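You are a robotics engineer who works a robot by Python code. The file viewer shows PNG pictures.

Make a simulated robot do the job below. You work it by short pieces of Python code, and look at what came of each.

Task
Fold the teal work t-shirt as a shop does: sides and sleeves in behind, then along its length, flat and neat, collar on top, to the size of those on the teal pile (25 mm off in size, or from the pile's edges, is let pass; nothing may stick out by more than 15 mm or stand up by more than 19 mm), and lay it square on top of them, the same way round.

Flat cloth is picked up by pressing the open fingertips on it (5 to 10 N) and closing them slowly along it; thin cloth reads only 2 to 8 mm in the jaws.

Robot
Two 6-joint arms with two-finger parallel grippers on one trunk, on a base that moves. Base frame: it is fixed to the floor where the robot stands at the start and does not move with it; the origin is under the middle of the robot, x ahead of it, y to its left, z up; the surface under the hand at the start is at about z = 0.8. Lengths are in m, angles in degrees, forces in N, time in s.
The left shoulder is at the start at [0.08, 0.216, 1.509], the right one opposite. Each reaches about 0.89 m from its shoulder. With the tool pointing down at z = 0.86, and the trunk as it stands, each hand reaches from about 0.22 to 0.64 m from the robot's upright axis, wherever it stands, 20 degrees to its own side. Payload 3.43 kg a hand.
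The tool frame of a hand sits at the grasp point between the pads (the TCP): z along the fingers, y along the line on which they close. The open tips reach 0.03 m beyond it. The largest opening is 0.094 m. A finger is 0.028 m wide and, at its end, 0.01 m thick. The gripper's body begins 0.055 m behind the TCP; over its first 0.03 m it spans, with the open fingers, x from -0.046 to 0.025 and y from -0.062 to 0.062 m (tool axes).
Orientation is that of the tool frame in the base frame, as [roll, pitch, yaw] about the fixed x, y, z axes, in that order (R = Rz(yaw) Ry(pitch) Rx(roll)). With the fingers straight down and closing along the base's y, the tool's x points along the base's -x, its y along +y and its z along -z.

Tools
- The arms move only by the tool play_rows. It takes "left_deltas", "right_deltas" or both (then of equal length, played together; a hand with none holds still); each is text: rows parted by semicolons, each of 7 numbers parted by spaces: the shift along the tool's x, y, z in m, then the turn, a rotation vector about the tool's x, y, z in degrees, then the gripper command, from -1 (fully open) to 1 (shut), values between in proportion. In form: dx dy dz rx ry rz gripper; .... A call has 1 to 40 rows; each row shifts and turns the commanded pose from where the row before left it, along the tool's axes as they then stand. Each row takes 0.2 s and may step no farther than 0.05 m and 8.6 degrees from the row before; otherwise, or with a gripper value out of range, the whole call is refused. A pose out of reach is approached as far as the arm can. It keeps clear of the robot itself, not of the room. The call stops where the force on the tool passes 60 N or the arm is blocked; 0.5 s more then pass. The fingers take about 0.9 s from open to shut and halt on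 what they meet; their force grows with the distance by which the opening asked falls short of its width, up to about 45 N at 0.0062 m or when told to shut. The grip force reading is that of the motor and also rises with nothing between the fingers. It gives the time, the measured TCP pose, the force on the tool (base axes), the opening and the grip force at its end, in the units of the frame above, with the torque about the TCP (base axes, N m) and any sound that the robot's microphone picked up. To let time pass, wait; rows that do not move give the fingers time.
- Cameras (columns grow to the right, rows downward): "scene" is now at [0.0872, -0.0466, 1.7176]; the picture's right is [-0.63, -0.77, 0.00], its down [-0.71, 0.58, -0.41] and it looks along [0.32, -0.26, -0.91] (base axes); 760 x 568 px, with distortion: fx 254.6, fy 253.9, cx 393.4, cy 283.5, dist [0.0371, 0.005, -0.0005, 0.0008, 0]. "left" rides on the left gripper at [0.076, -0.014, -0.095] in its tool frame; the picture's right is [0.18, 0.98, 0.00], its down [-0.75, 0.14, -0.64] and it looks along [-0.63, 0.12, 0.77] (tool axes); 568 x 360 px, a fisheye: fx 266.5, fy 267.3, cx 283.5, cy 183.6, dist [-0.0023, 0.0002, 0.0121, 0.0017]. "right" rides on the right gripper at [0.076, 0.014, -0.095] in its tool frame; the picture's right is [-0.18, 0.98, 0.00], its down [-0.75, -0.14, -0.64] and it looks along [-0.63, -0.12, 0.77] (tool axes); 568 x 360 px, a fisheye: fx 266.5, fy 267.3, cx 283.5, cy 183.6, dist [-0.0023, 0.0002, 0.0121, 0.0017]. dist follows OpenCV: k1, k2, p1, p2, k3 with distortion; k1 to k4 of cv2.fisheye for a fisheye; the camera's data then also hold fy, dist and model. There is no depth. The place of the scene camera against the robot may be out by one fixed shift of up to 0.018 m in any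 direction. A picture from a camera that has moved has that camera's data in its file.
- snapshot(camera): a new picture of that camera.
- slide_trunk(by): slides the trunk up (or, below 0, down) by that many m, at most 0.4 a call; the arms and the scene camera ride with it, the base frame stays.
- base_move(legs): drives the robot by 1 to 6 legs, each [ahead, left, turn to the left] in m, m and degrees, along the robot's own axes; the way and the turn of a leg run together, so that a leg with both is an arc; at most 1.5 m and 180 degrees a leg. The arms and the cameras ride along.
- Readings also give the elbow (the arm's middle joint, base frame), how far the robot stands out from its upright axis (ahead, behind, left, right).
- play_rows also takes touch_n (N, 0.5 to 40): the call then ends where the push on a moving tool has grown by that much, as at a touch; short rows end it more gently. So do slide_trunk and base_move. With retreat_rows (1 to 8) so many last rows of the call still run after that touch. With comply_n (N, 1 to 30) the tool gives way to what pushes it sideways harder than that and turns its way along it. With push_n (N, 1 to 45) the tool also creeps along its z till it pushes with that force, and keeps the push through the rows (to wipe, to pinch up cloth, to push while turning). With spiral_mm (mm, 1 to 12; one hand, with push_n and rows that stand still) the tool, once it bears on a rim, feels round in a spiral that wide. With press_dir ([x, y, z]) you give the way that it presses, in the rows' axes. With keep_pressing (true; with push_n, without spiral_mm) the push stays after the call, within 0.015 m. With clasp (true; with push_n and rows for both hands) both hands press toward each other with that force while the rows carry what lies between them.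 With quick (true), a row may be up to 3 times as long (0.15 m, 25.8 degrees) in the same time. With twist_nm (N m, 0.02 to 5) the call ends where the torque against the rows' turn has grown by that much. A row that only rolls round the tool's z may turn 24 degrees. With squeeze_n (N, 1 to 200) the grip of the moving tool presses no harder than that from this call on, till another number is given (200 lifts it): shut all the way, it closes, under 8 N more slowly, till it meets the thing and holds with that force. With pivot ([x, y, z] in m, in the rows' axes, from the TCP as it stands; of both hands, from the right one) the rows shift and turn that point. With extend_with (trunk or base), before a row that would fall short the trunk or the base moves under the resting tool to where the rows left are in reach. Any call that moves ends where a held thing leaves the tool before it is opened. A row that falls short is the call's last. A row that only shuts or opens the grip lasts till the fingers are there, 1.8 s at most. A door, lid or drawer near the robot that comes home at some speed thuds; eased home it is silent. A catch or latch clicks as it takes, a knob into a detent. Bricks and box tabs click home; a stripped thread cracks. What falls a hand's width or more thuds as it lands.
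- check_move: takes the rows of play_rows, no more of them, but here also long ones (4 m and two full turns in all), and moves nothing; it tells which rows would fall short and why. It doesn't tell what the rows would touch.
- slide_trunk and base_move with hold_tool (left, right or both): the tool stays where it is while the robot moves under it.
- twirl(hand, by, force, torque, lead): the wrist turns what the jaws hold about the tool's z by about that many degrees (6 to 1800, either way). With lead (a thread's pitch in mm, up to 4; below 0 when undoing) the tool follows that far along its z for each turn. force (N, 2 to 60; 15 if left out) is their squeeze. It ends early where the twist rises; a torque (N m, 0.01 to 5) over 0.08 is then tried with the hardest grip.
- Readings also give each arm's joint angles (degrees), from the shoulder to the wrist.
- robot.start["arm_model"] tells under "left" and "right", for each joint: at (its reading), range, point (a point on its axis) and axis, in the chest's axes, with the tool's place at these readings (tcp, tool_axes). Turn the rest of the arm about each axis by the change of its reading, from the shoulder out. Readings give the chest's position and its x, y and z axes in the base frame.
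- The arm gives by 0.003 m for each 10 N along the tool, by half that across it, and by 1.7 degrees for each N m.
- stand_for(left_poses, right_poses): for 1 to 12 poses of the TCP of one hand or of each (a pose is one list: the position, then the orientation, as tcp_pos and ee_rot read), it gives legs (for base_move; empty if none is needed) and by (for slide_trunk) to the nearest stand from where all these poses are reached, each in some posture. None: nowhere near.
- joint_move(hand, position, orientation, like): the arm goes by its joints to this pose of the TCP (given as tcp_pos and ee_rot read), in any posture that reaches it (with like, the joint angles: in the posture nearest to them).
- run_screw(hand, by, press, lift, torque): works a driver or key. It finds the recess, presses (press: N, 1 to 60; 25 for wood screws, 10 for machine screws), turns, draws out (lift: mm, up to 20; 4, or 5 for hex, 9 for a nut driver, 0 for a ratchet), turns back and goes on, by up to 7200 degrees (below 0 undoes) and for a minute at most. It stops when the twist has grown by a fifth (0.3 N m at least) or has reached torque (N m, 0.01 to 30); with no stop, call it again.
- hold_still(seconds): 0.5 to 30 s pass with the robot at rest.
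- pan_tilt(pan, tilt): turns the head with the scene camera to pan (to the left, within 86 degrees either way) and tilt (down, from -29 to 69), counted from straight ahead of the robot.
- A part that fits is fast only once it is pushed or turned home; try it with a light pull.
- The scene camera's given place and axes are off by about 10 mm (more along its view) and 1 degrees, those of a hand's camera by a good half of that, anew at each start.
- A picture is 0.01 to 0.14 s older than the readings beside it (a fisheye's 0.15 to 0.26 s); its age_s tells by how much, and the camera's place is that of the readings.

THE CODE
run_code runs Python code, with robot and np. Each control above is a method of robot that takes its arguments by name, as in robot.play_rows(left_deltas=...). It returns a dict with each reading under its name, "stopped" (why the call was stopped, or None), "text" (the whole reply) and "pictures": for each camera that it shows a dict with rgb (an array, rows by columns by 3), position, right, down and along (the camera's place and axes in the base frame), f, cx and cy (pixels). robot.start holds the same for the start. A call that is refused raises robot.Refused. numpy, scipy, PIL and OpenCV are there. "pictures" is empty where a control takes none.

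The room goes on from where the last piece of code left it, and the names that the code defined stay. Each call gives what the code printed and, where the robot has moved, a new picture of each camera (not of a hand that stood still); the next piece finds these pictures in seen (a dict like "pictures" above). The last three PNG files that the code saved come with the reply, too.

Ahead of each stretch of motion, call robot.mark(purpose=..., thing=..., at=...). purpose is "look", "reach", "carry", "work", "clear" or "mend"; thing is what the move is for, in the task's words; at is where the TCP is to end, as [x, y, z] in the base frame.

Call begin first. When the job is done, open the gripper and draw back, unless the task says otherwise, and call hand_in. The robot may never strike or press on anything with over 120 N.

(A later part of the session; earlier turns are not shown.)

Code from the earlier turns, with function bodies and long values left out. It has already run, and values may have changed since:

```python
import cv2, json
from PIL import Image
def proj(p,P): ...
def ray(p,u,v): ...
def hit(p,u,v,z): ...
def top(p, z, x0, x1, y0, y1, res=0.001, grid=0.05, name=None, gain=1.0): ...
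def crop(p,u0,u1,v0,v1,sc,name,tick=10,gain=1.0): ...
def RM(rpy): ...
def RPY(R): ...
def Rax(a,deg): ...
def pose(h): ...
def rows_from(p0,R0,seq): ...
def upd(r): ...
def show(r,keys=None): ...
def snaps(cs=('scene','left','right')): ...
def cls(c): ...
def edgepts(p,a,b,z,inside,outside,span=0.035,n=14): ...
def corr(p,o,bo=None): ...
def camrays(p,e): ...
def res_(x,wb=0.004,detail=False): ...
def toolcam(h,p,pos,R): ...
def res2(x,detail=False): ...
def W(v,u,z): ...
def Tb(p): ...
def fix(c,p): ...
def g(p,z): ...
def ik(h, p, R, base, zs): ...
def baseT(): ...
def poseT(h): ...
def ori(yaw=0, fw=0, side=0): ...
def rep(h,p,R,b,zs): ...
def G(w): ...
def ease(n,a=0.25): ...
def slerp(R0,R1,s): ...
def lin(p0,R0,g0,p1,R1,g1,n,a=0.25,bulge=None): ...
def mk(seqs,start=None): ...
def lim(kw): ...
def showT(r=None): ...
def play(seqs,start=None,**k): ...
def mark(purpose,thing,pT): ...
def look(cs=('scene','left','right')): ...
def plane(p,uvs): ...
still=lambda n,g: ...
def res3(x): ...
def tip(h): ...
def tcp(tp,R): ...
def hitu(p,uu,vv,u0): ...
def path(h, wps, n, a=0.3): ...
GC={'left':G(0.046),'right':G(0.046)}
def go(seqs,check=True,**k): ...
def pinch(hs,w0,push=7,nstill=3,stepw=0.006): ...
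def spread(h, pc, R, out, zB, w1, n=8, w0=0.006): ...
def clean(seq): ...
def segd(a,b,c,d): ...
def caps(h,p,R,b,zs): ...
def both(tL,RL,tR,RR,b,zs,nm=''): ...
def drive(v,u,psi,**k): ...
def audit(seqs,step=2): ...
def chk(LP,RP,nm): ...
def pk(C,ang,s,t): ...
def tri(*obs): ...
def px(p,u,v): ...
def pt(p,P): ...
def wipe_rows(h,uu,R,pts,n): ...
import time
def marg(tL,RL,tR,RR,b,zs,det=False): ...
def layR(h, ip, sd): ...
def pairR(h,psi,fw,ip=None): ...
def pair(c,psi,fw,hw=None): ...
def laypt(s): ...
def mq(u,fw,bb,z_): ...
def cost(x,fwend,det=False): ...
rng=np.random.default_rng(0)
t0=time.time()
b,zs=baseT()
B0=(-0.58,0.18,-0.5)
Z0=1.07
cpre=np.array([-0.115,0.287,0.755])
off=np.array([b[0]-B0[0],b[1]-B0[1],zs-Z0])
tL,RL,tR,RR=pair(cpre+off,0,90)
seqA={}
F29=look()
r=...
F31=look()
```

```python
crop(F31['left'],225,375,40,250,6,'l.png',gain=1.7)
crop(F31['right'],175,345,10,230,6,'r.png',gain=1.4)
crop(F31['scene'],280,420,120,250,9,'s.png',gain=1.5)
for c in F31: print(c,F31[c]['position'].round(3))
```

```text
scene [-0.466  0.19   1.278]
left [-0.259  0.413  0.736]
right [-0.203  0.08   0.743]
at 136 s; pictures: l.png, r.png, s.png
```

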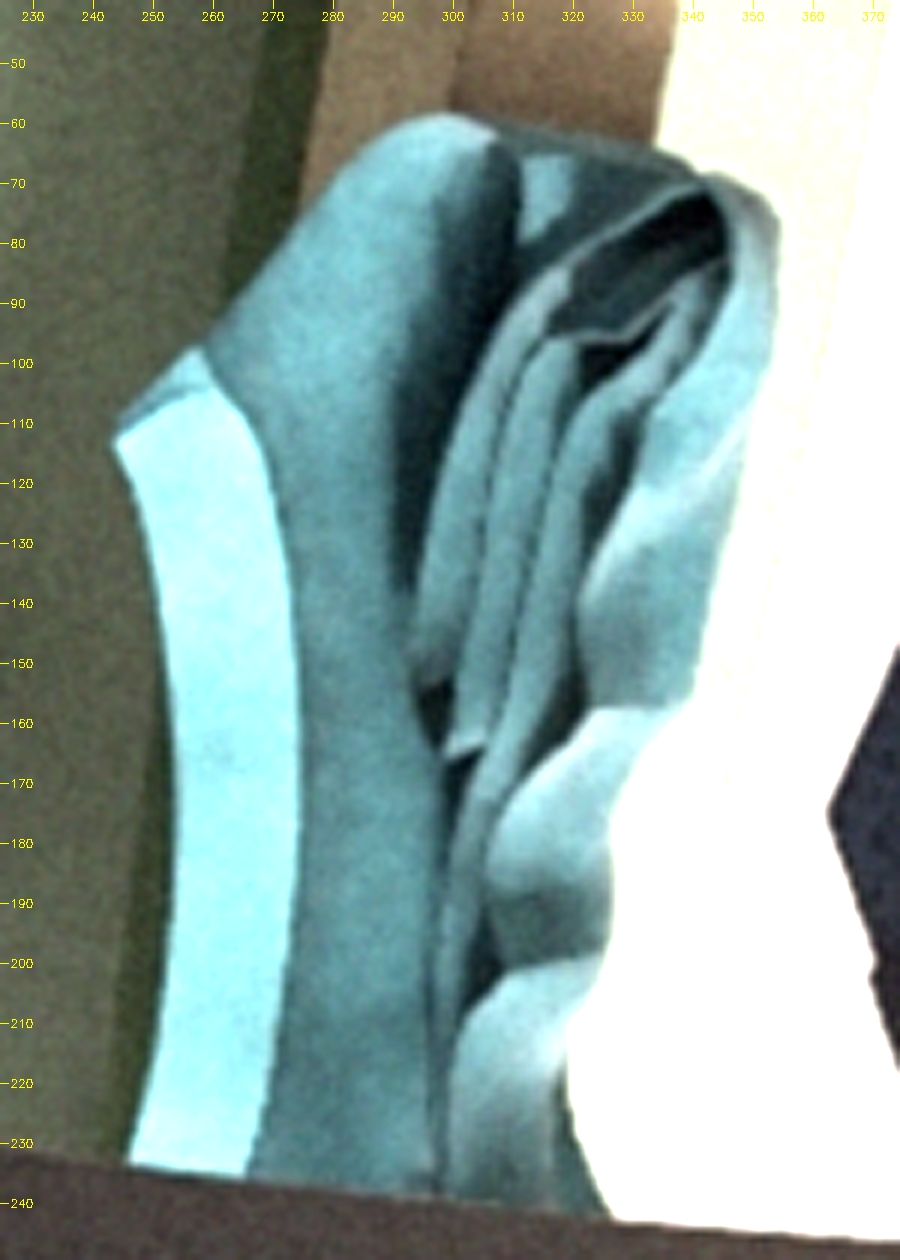

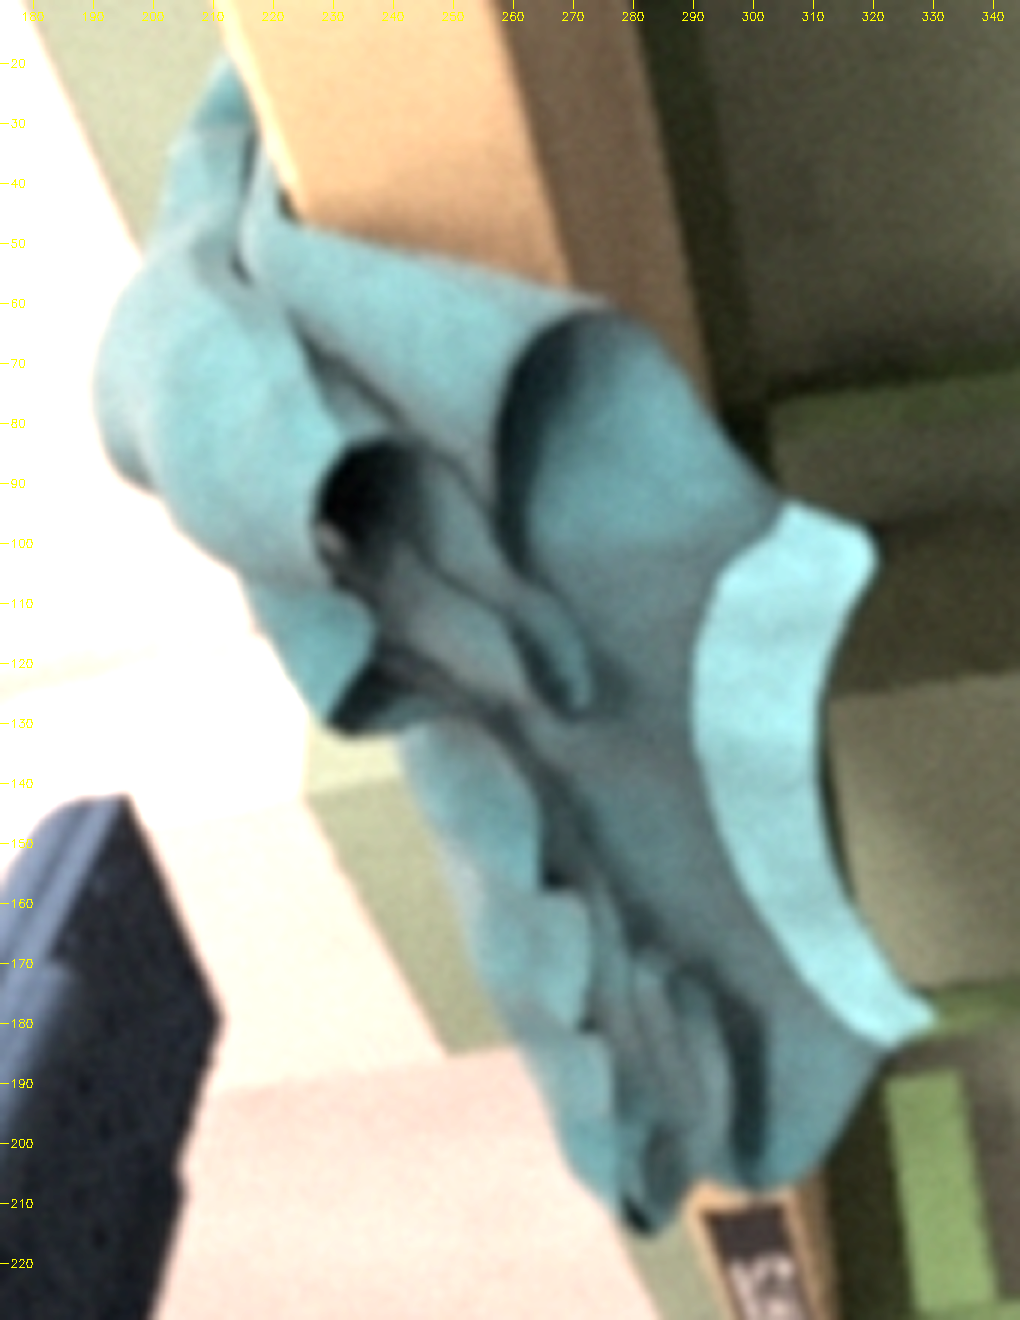

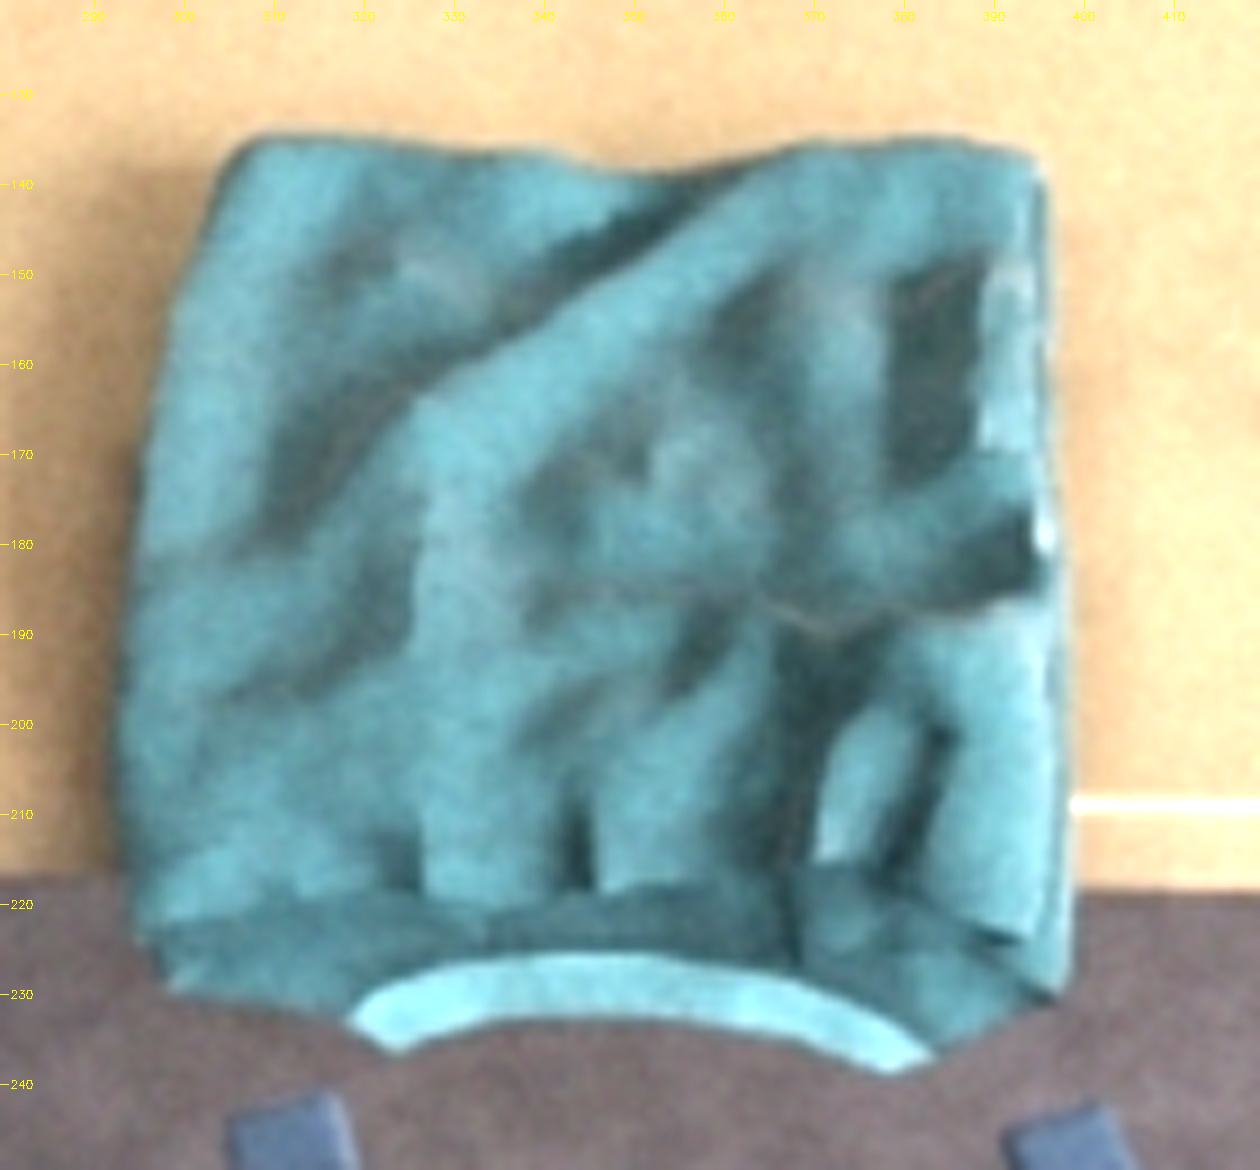

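```python
S,Lc,Rc=F31['scene'],F31['left'],F31['right']
print('collar tip L',tri(px(S,323.5,236.5),px(Lc,243.5,113),px(Rc,330,179.5)))
print('collar base L',tri(px(S,318.5,233),px(Lc,258,98),px(Rc,322,184)))
print('collar tip R',tri(px(S,379,239),px(Rc,320.5,102)))
print('collar base R',tri(px(S,384,237),px(Rc,306,93)))
print('shoulder L',tri(px(S,298.5,229.5),px(Lc,298,58.5),px(Rc,301,208)))
print('shoulder R',tri(px(S,397,230.5),px(Rc,273,61)))
print('hem L',tri(px(S,295,223),px(Lc,338,71),px(Rc,282,215)))
print('hem R',tri(px(S,393,224),px(Rc,237,82.5)))
print('hem R bump',tri(px(S,373,215.5),px(Rc,231,131)))
print('hem mid bump',tri(px(S,345.5,218.5),px(Lc,323,200),px(Rc,265,157.5)))
print('hem mid bump2',tri(px(S,326.5,218.5),px(Lc,338,157),px(Rc,272,181)))
def hitv(p,a,b_,v0):
    d=ray(p,a,b_); return (p['position']+d*(v0-p['position'][0])/d[0]).round(4)
print('table top edge',hit(Lc,336,45,0.8).round(4),hit(Rc,218,30,0.8).round(4),hit(S,420,209,0.8).round(4))
print('table lower edge',hit(Lc,301,45,0.772).round(4),hit(Rc,262,30,0.772).round(4),hit(S,420,218.7,0.772).round(4))
print('at v=0',hitv(Lc,336,45,0),hitv(Lc,301,45,0),hitv(Rc,218,30,0),hitv(Rc,262,30,0))
print('top of cloth L',hitv(Lc,354,78,-0.015),'R',hitv(Rc,190,72,0.0))
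top(S,0.812,-0.08,0.32,0.12,0.52,res=0.0005,name='t.png',gain=1.4)
```

```text
collar tip L (array([-0.0255,  0.3887,  0.7219]), [0.0018, 0.0016, 0.0009])
collar base L (array([-0.0225,  0.4019,  0.7325]), [0.0036, 0.0032, 0.0015])
collar tip R (array([-0.0387,  0.2346,  0.7284]), [0.0005, 0.0005])
collar base R (array([-0.0405,  0.2207,  0.7393]), [0.0005, 0.0005])
shoulder L (array([-0.0367,  0.4413,  0.7636]), [0.0023, 0.0052, 0.0057])
shoulder R (array([-0.0357,  0.1873,  0.7595]), [0.0014, 0.0014])
hem L (array([-0.0441,  0.4378,  0.795 ]), [0.0021, 0.0035, 0.0035])
hem R (array([-0.0399,  0.1973,  0.7893]), [0.0011, 0.0011])
hem R bump (array([-0.0376,  0.2473,  0.8128]), [0.0042, 0.0042])
hem mid bump (array([-0.0285,  0.3174,  0.7998]), [0.0047, 0.0087, 0.0057])
hem mid bump2 (array([-0.0328,  0.3627,  0.8024]), [0.0041, 0.0089, 0.0065])
table top edge [0.0142 0.4734 0.8   ] [0.0034 0.1709 0.8   ] [5.000e-04 1.292e-01 8.000e-01]
table lower edge [0.0835 0.4782 0.772 ] [0.0675 0.2122 0.772 ] [-0.0058  0.1268  0.772 ]
at v=0 [0.     0.4703 0.7967] [0.     0.4624 0.7632] [-0.      0.1694  0.799 ] [0.     0.1791 0.7648]
top of cloth L [-0.015   0.4402  0.8159] R [0.     0.2024 0.8381]
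at 136 s; pictures: t.png
```

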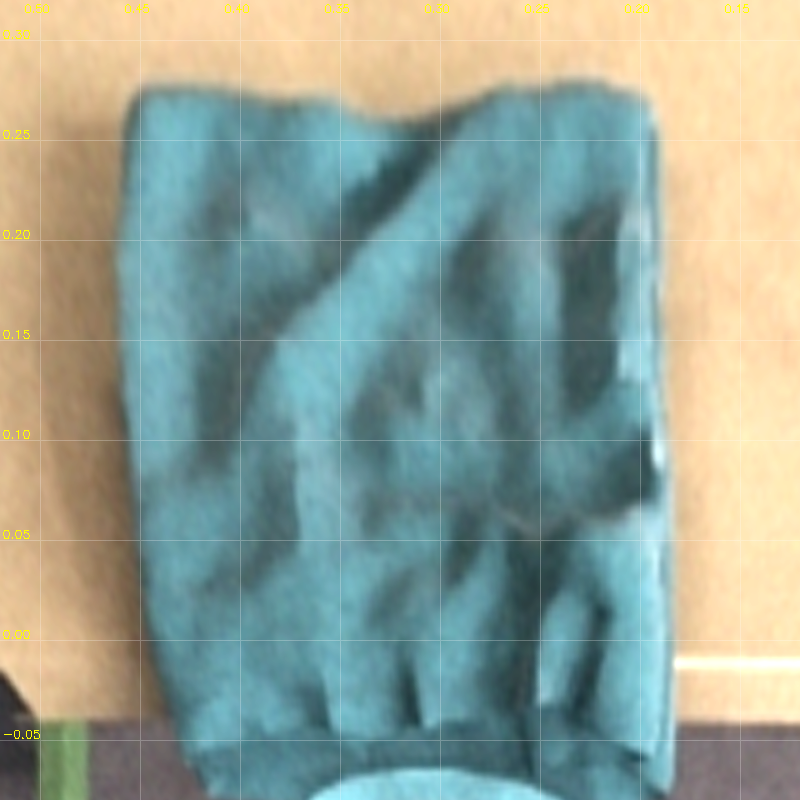

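```python
def jaw(h,lt,al,w):
    R=pairR(h,0,90+al); n=np.array([-np.sin(np.radians(al)),0,np.cos(np.radians(al))])
    return (np.array(lt,float)+n*w/2,R,G(w))
WPin={'left':[jaw('left',(-0.06,0.41,0.714),15,0.094),jaw('left',(-0.02,0.422,0.727),20,0.094),jaw('left',(0.018,0.426,0.742),20,0.094)],
      'right':[jaw('right',(-0.075,0.20,0.716),15,0.094),jaw('right',(-0.038,0.213,0.729),20,0.094),jaw('right',(0.011,0.226,0.747),20,0.094)]}
seqB={h:path(h,WPin[h],12,0.3) for h in WPin}
audit(seqB,3)
print(robot.check_move(**mk(seqB))['text'][:600])
```

```text
row 12     L[  -9  -10  107   65   32 -155] 0.467 | R[-33  -3 101 -44  15 143] 0.493 | gap 0.088 wr-wr body 0.063
row 9      L[ -10  -13  108   63   34 -153] 0.461 | R[-34  -6 103 -44  17 144] 0.484 | gap 0.092 wr-wr body 0.061
row 6      L[ -15  -19  112   68   37 -158] 0.441 | R[-37 -13 108 -51  20 150] 0.462 | gap 0.095 wr-wr body 0.058
row 3      L[-23 -25 122  88  43 179] 0.396 J7 | R[-40 -20 118  88 -20   7] 0.415 | gap 0.091 wr-wr body 0.054
every row is in reach
at 136 s; pictures: scene
```

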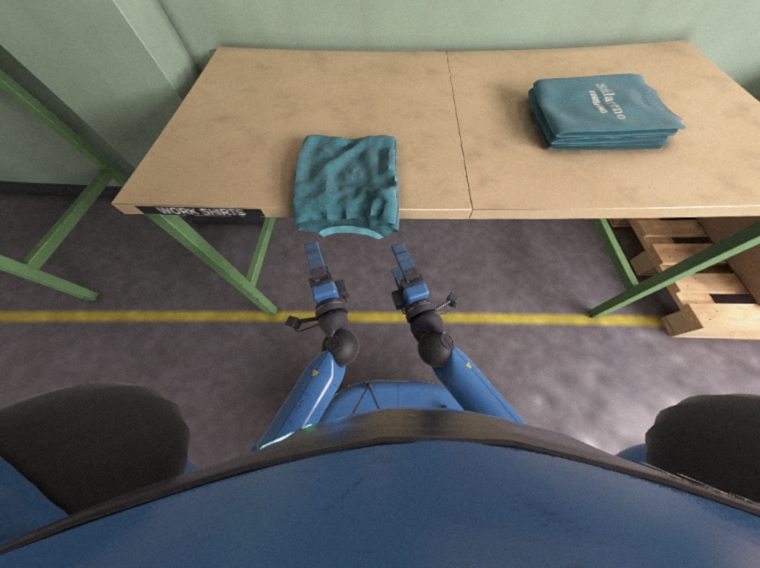

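```python
mark('reach','shoulders and hem of the teal t-shirt',(-0.04,0.32,0.80))
r=go(seqB,check=False)
F32=look()
def upr(F,g=1.5,name='h.png'):
    a=np.rot90(F['left']['rgb'],1);b_=np.rot90(F['right']['rgb'],-1)
    im=np.hstack([a,b_]);im=cv2.resize(im,None,fx=2.1,fy=2.1,interpolation=cv2.INTER_CUBIC)
    Image.fromarray(np.clip(255*(im/255.)**(1/g),0,255).astype(np.uint8)).save(name)
upr(F32)
crop(F32['scene'],280,440,150,290,8,'s.png',gain=1.5)
```

```text
left_deltas 12 max step 0.014 m 4.0 deg
right_deltas 12 max step 0.016 m 4.3 deg
stopped: None  t= 138.6
left T [-0.024   0.4156  0.7757] z-axis [0.882 0.343 0.322] F [-2.8 -0.8 -0.8] w 0.0938 gf 0.1 q [-9.4, -9.5, 0.0, 106.3, -114.7, -32.5, 24.6]
right T [-0.0314  0.216   0.7805] z-axis [0.882 0.344 0.322] F [-3.2 -3.  -2.3] w 0.0927 gf 0.1 q [-32.7, -2.7, 0.0, 100.4, -136.8, -15.5, 37.2]
base [-0.578  0.18  -0.312] 1.0726
at 139 s; pictures: scene, right, left, h.png, s.png
```

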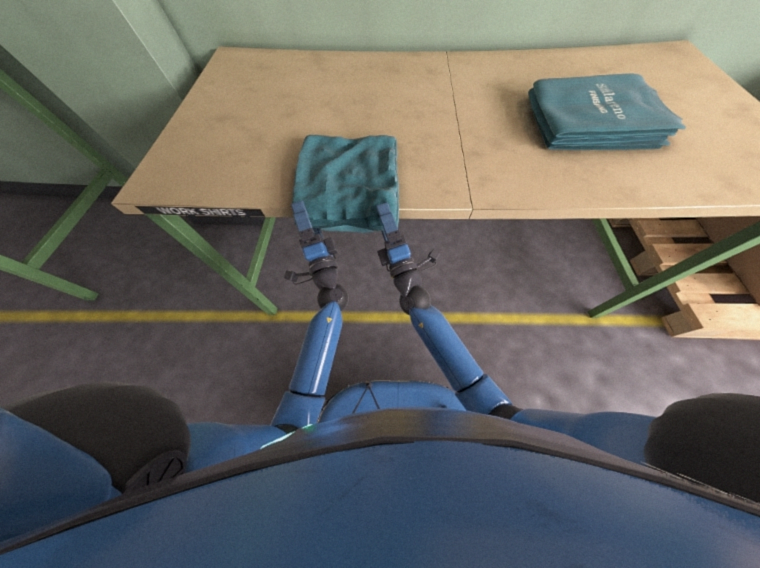

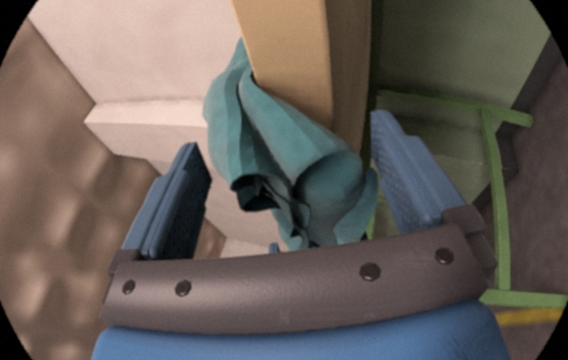

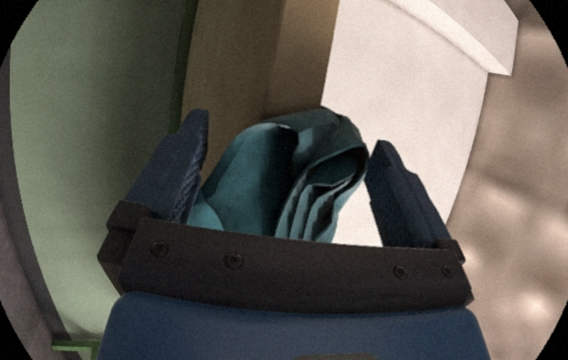

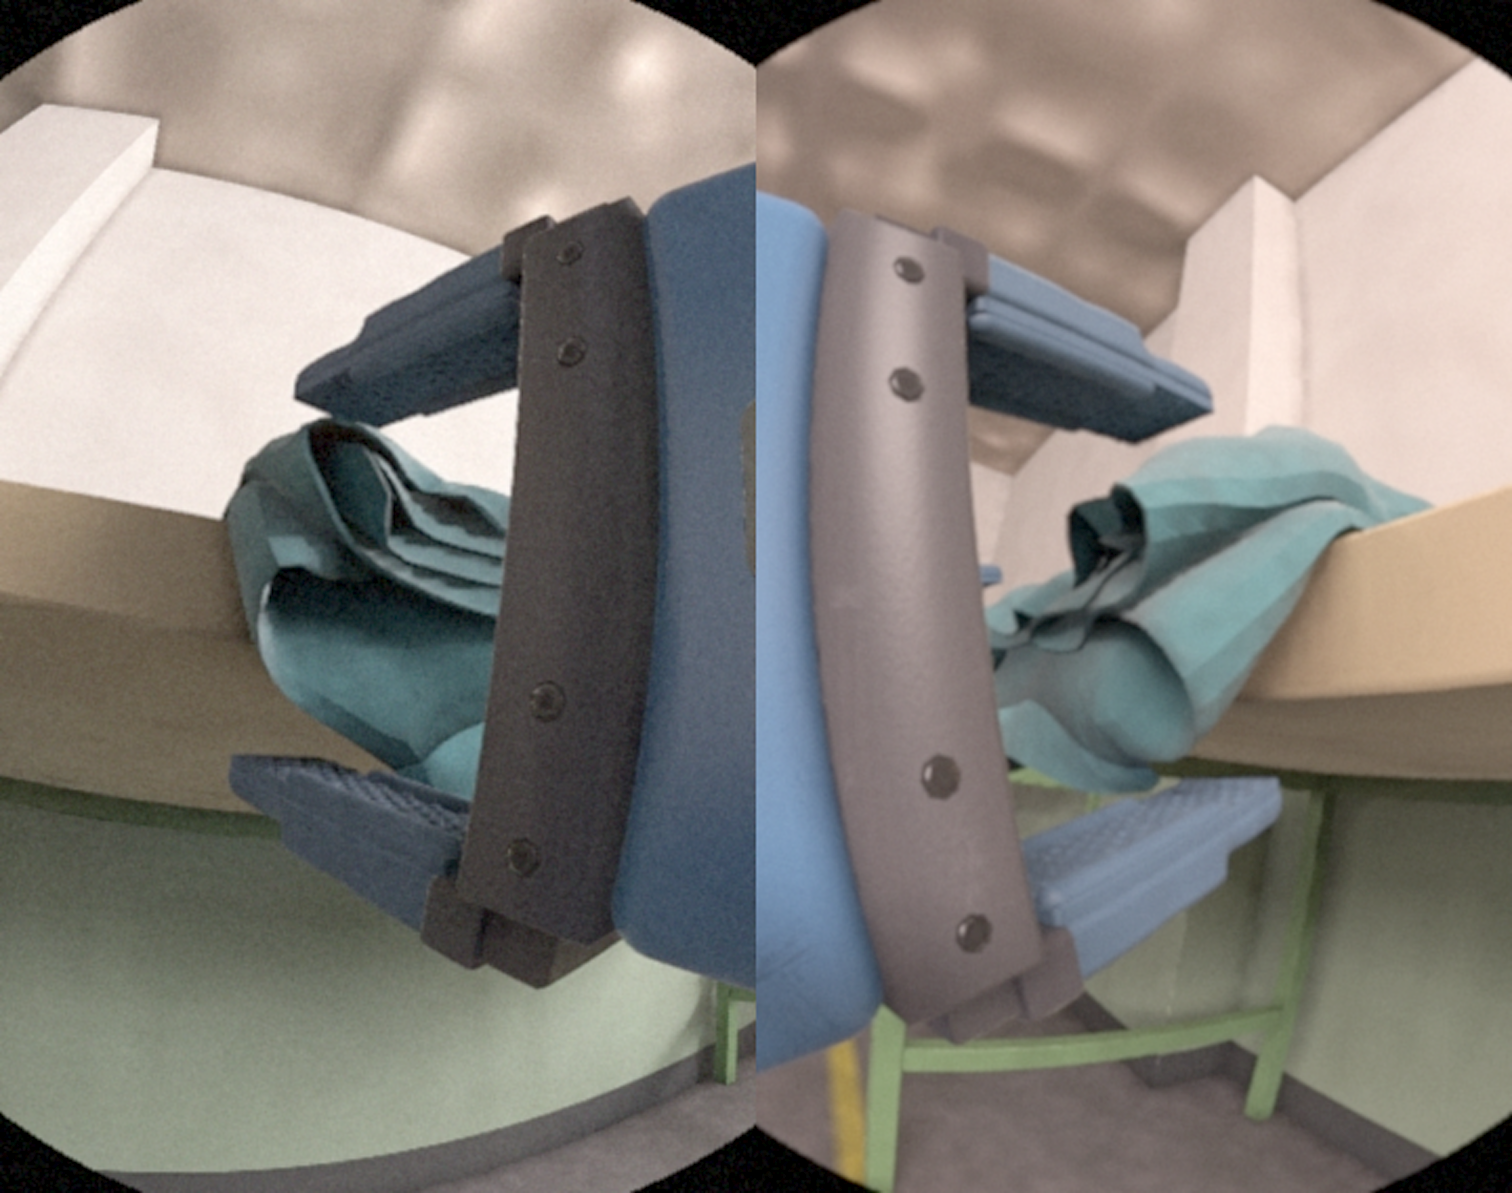

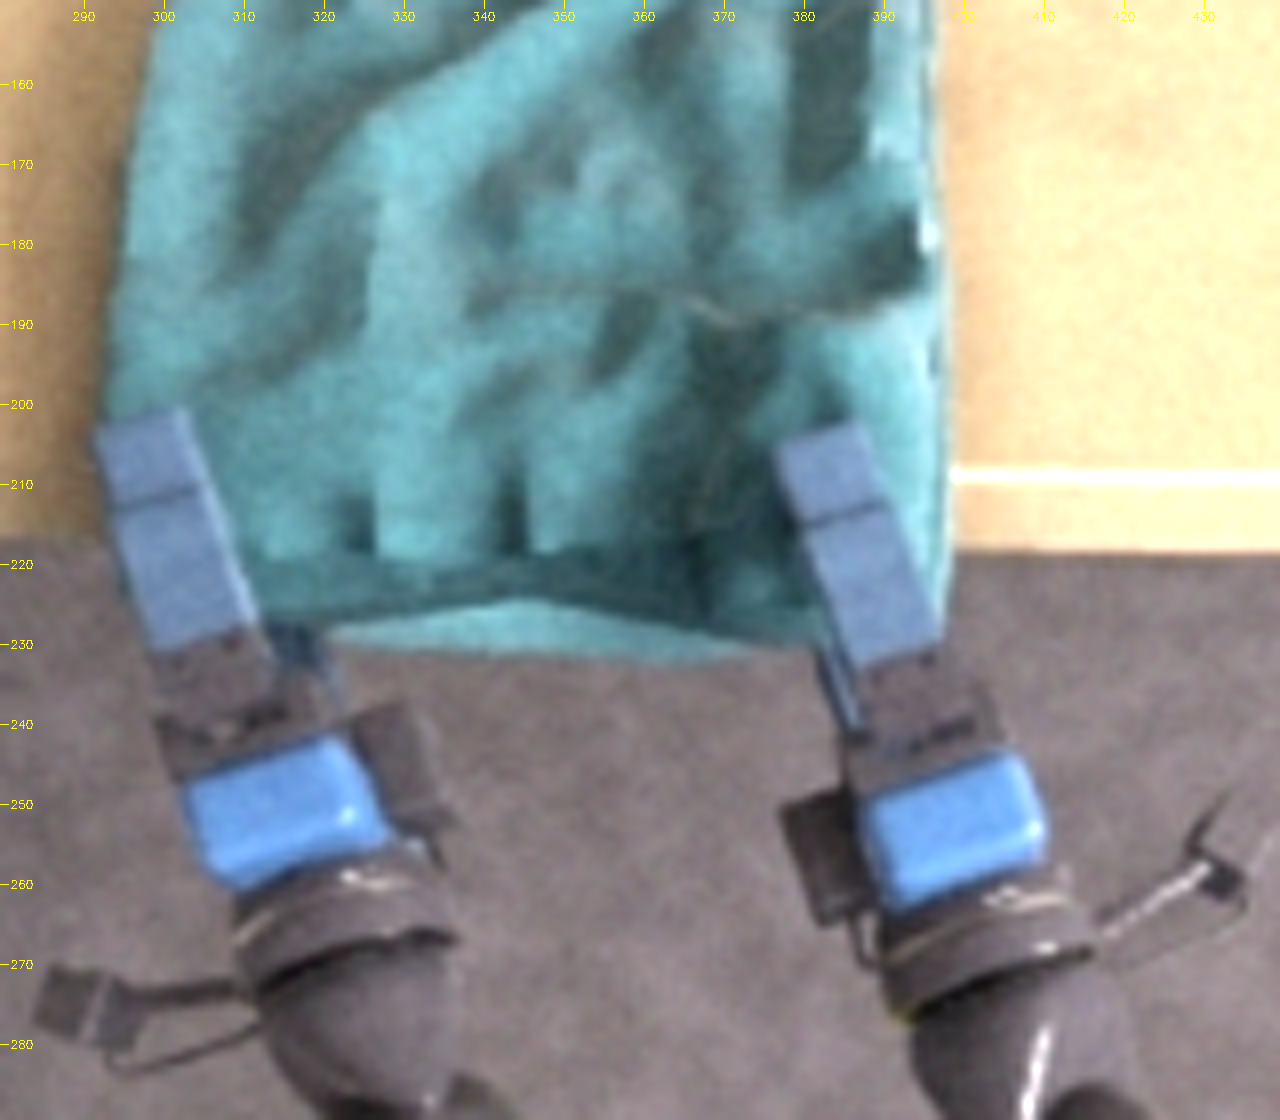

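```python
def gcrop(p,u0,u1,v0,v1,sc,name,g=1.7,tick=10):
    q=dict(p);q['rgb']=np.clip(255*(p['rgb']/255.)**(1/g),0,255).astype(np.uint8);return crop(q,u0,u1,v0,v1,sc,name,tick)
gcrop(F32['left'],165,385,95,250,6,'l.png',2.0)
gcrop(F32['right'],230,430,90,260,6,'r.png',1.7)
S,Lc,Rc=F32['scene'],F32['left'],F32['right']
for nm,P in(('collar base L',(-0.0225,0.4019,0.7325)),('collar tip L',(-0.0255,0.3887,0.7219)),('sh L',(-0.0367,0.4413,0.7636)),('collar base R',(-0.0405,0.2207,0.7393)),('collar tip R',(-0.0387,0.2346,0.7284)),('sh R',(-0.0357,0.1873,0.7595))):
    print(nm,proj(Lc,np.array(P)).round(0),proj(Rc,np.array(P)).round(0))
```

```text
collar base L [199. 208.] [359. 268.]
collar tip L [176. 238.] [370. 270.]
sh L [294. 129.] [329. 281.]
collar base R [217. 411.] [376. 221.]
collar tip R [203. 406.] [394. 232.]
sh R [237. 414.] [330. 159.]
at 139 s; pictures: l.png, r.png
```

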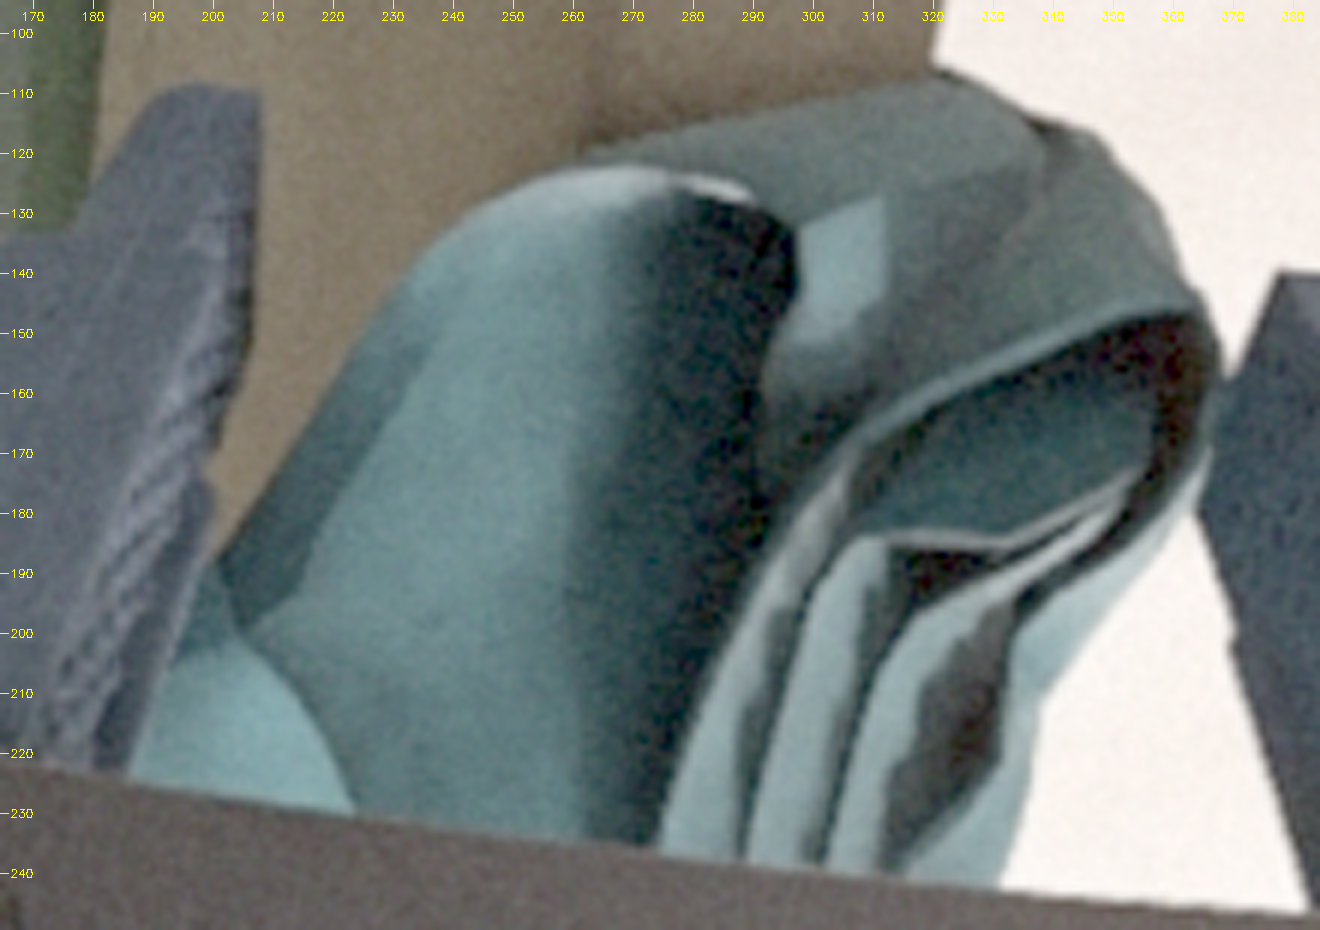

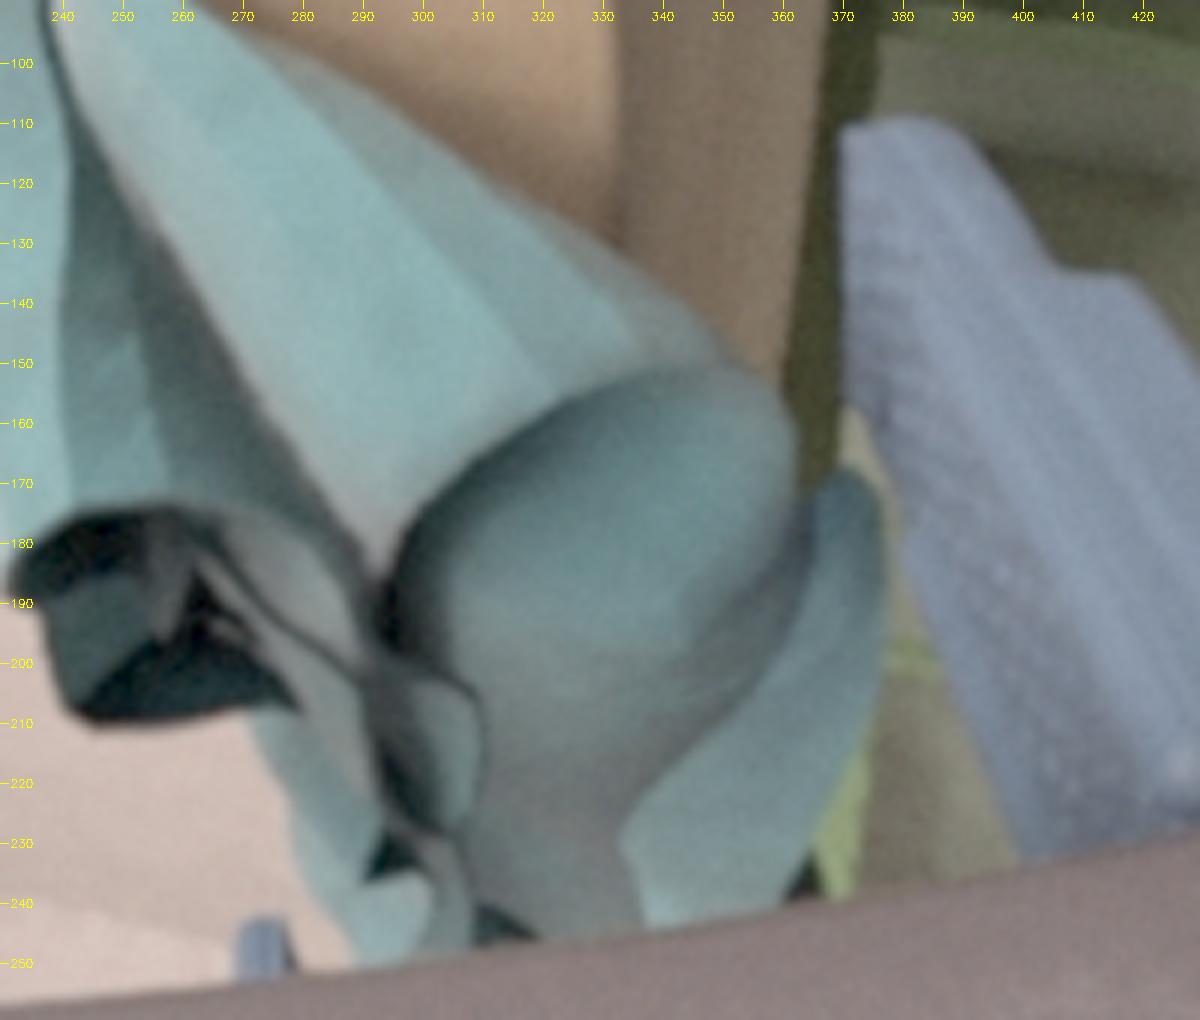

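```python
mark('mend','collar of the teal t-shirt',(-0.042,0.213,0.762))
s={'right':path('right',[jaw('right',(0.004,0.223,0.729),24,0.094)],4,0.4)}
s['right']+= [s['right'][-1]]
r=go(s)
F33=look()
gcrop(F33['right'],200,430,60,260,5,'r.png',1.7)
crop(F33['scene'],280,440,170,270,8,'s.png',gain=1.5)
for nm,P in(('collar base R',(-0.0405,0.2207,0.7393)),('collar tip R',(-0.0387,0.2346,0.7284)),('sh R',(-0.0357,0.1873,0.7595))):
    print(nm,proj(F33['right'],np.array(P)).round(0))
```

```text
right_deltas 5 max step 0.008 m 1.4 deg
stopped: None  t= 140.5
left T [-0.0241  0.4156  0.7756] z-axis [0.882 0.344 0.322] F [-2.8 -0.9 -0.8] w 0.0938 gf 0.0 q [-9.4, -9.5, 0.0, 106.3, -114.7, -32.5, 24.6]
right T [-0.0416  0.2123  0.7613] z-axis [0.856 0.344 0.385] F [-2.7 -3.6 -2.4] w 0.0927 gf 0.1 q [-32.6, -3.5, 0.0, 95.5, -154.6, -23.0, 53.7]
base [-0.578  0.18  -0.312] 1.0726
collar base R [335. 199.]
collar tip R [357. 213.]
sh R [285. 136.]
at 141 s; pictures: scene, right, r.png, s.png
```

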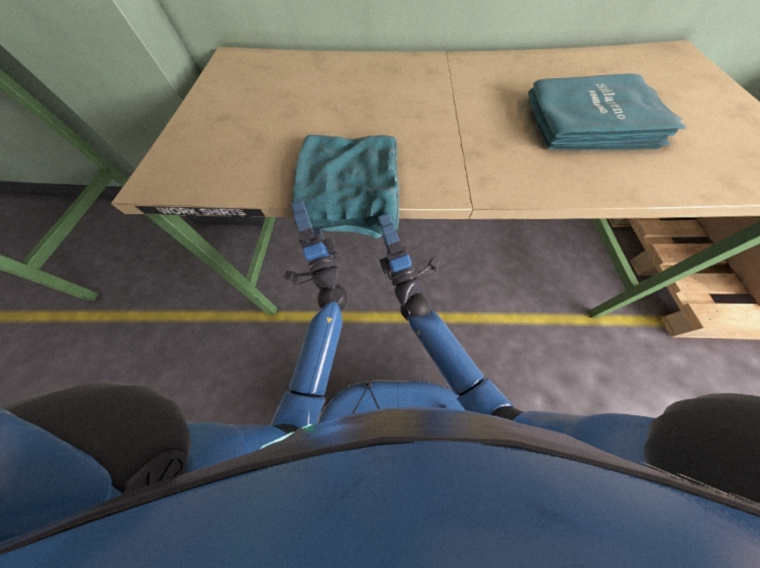

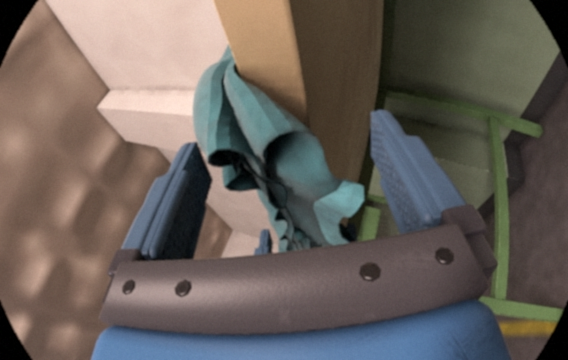

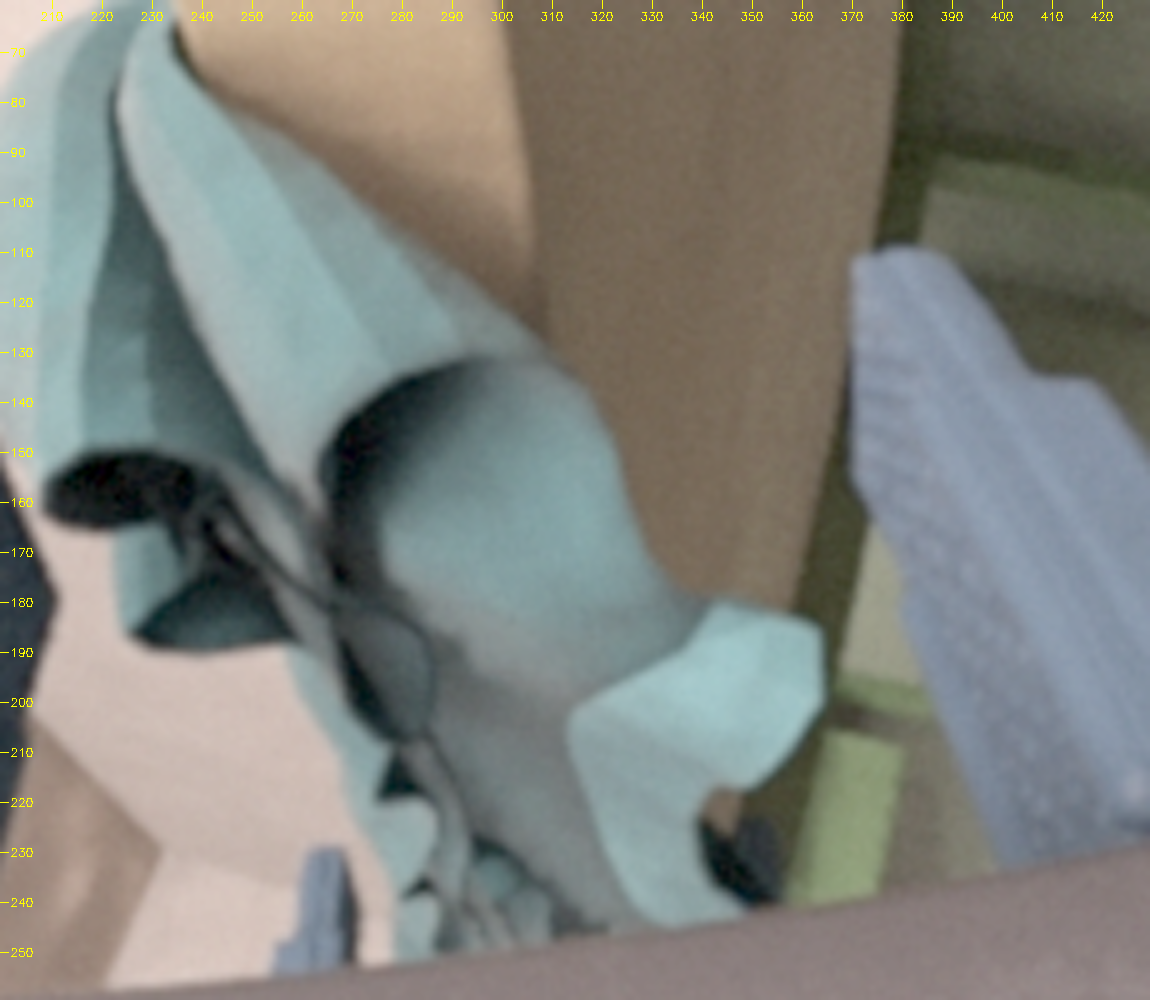

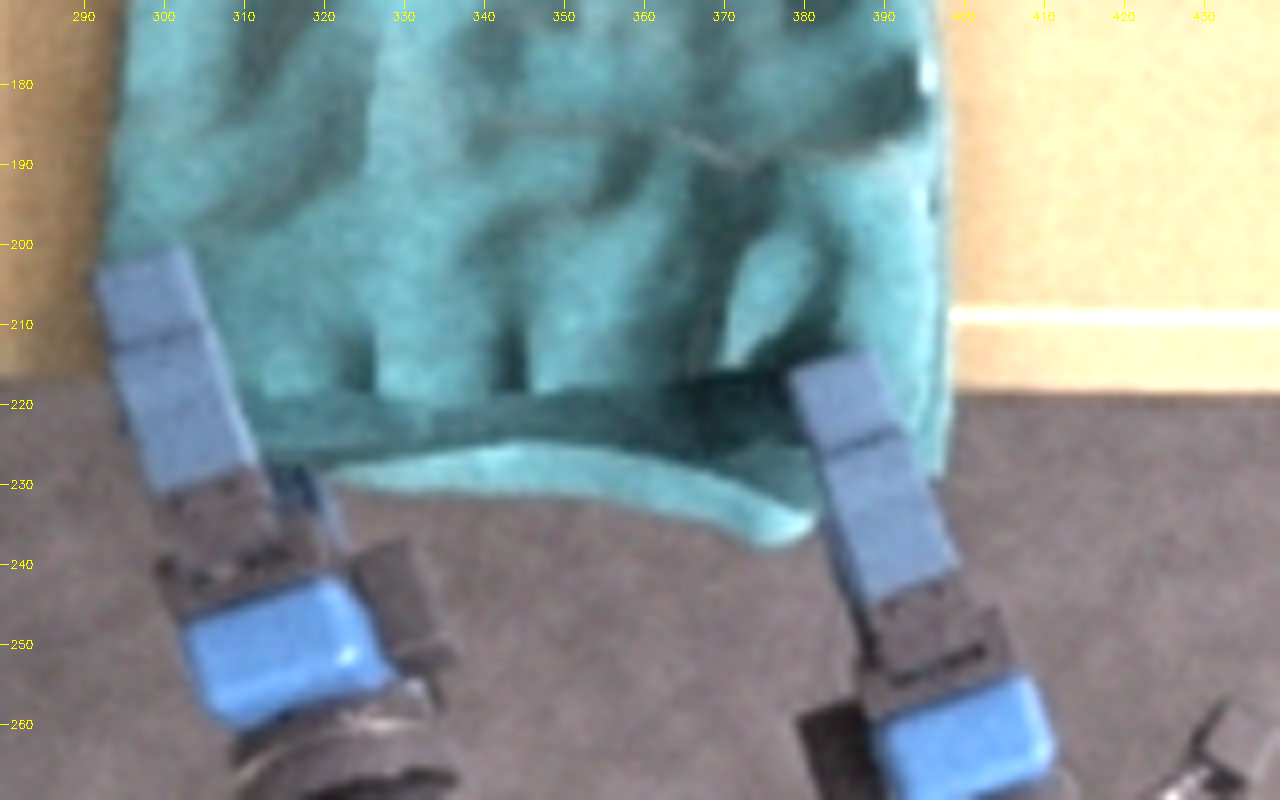

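```python
mark('reach','shoulders and hem of the teal t-shirt',(-0.05,0.312,0.832))
WP={'left':[jaw('left',(0.012,0.427,0.744),20,0.094),jaw('left',(-0.009,0.425,0.750),20,0.094),jaw('left',(-0.025,0.422,0.765),20,0.094),jaw('left',(-0.032,0.420,0.785),19,0.094)],
    'right':[jaw('right',(0.006,0.224,0.751),22,0.094),jaw('right',(-0.009,0.222,0.757),20,0.094),jaw('right',(-0.023,0.219,0.772),20,0.094),jaw('right',(-0.028,0.218,0.787),19,0.094)]}
sq={h:path(h,WP[h],10,0.3) for h in WP}
r=go(sq)
F34=look()
upr(F34)
crop(F34['scene'],280,440,150,290,8,'s.png',gain=1.5)
```

```text
left_deltas 10 max step 0.010 m 0.4 deg
right_deltas 10 max step 0.011 m 1.2 deg
stopped: None  t= 143.1
left T [-0.0744  0.4099  0.8206] z-axis [0.889 0.343 0.302] F [-2.  -0.8 -0.4] w 0.0938 gf 0.1 q [-12.7, -16.9, 0.0, 121.4, -100.2, -32.9, 7.0]
right T [-0.0703  0.2075  0.8218] z-axis [0.891 0.335 0.307] F [-3.6 -3.8 -3.1] w 0.0927 gf 0.1 q [-35.7, -8.0, 0.0, 113.7, -101.0, -14.3, 0.1]
base [-0.578  0.18  -0.312] 1.0726
at 143 s; pictures: scene, right, left, h.png, s.png
```

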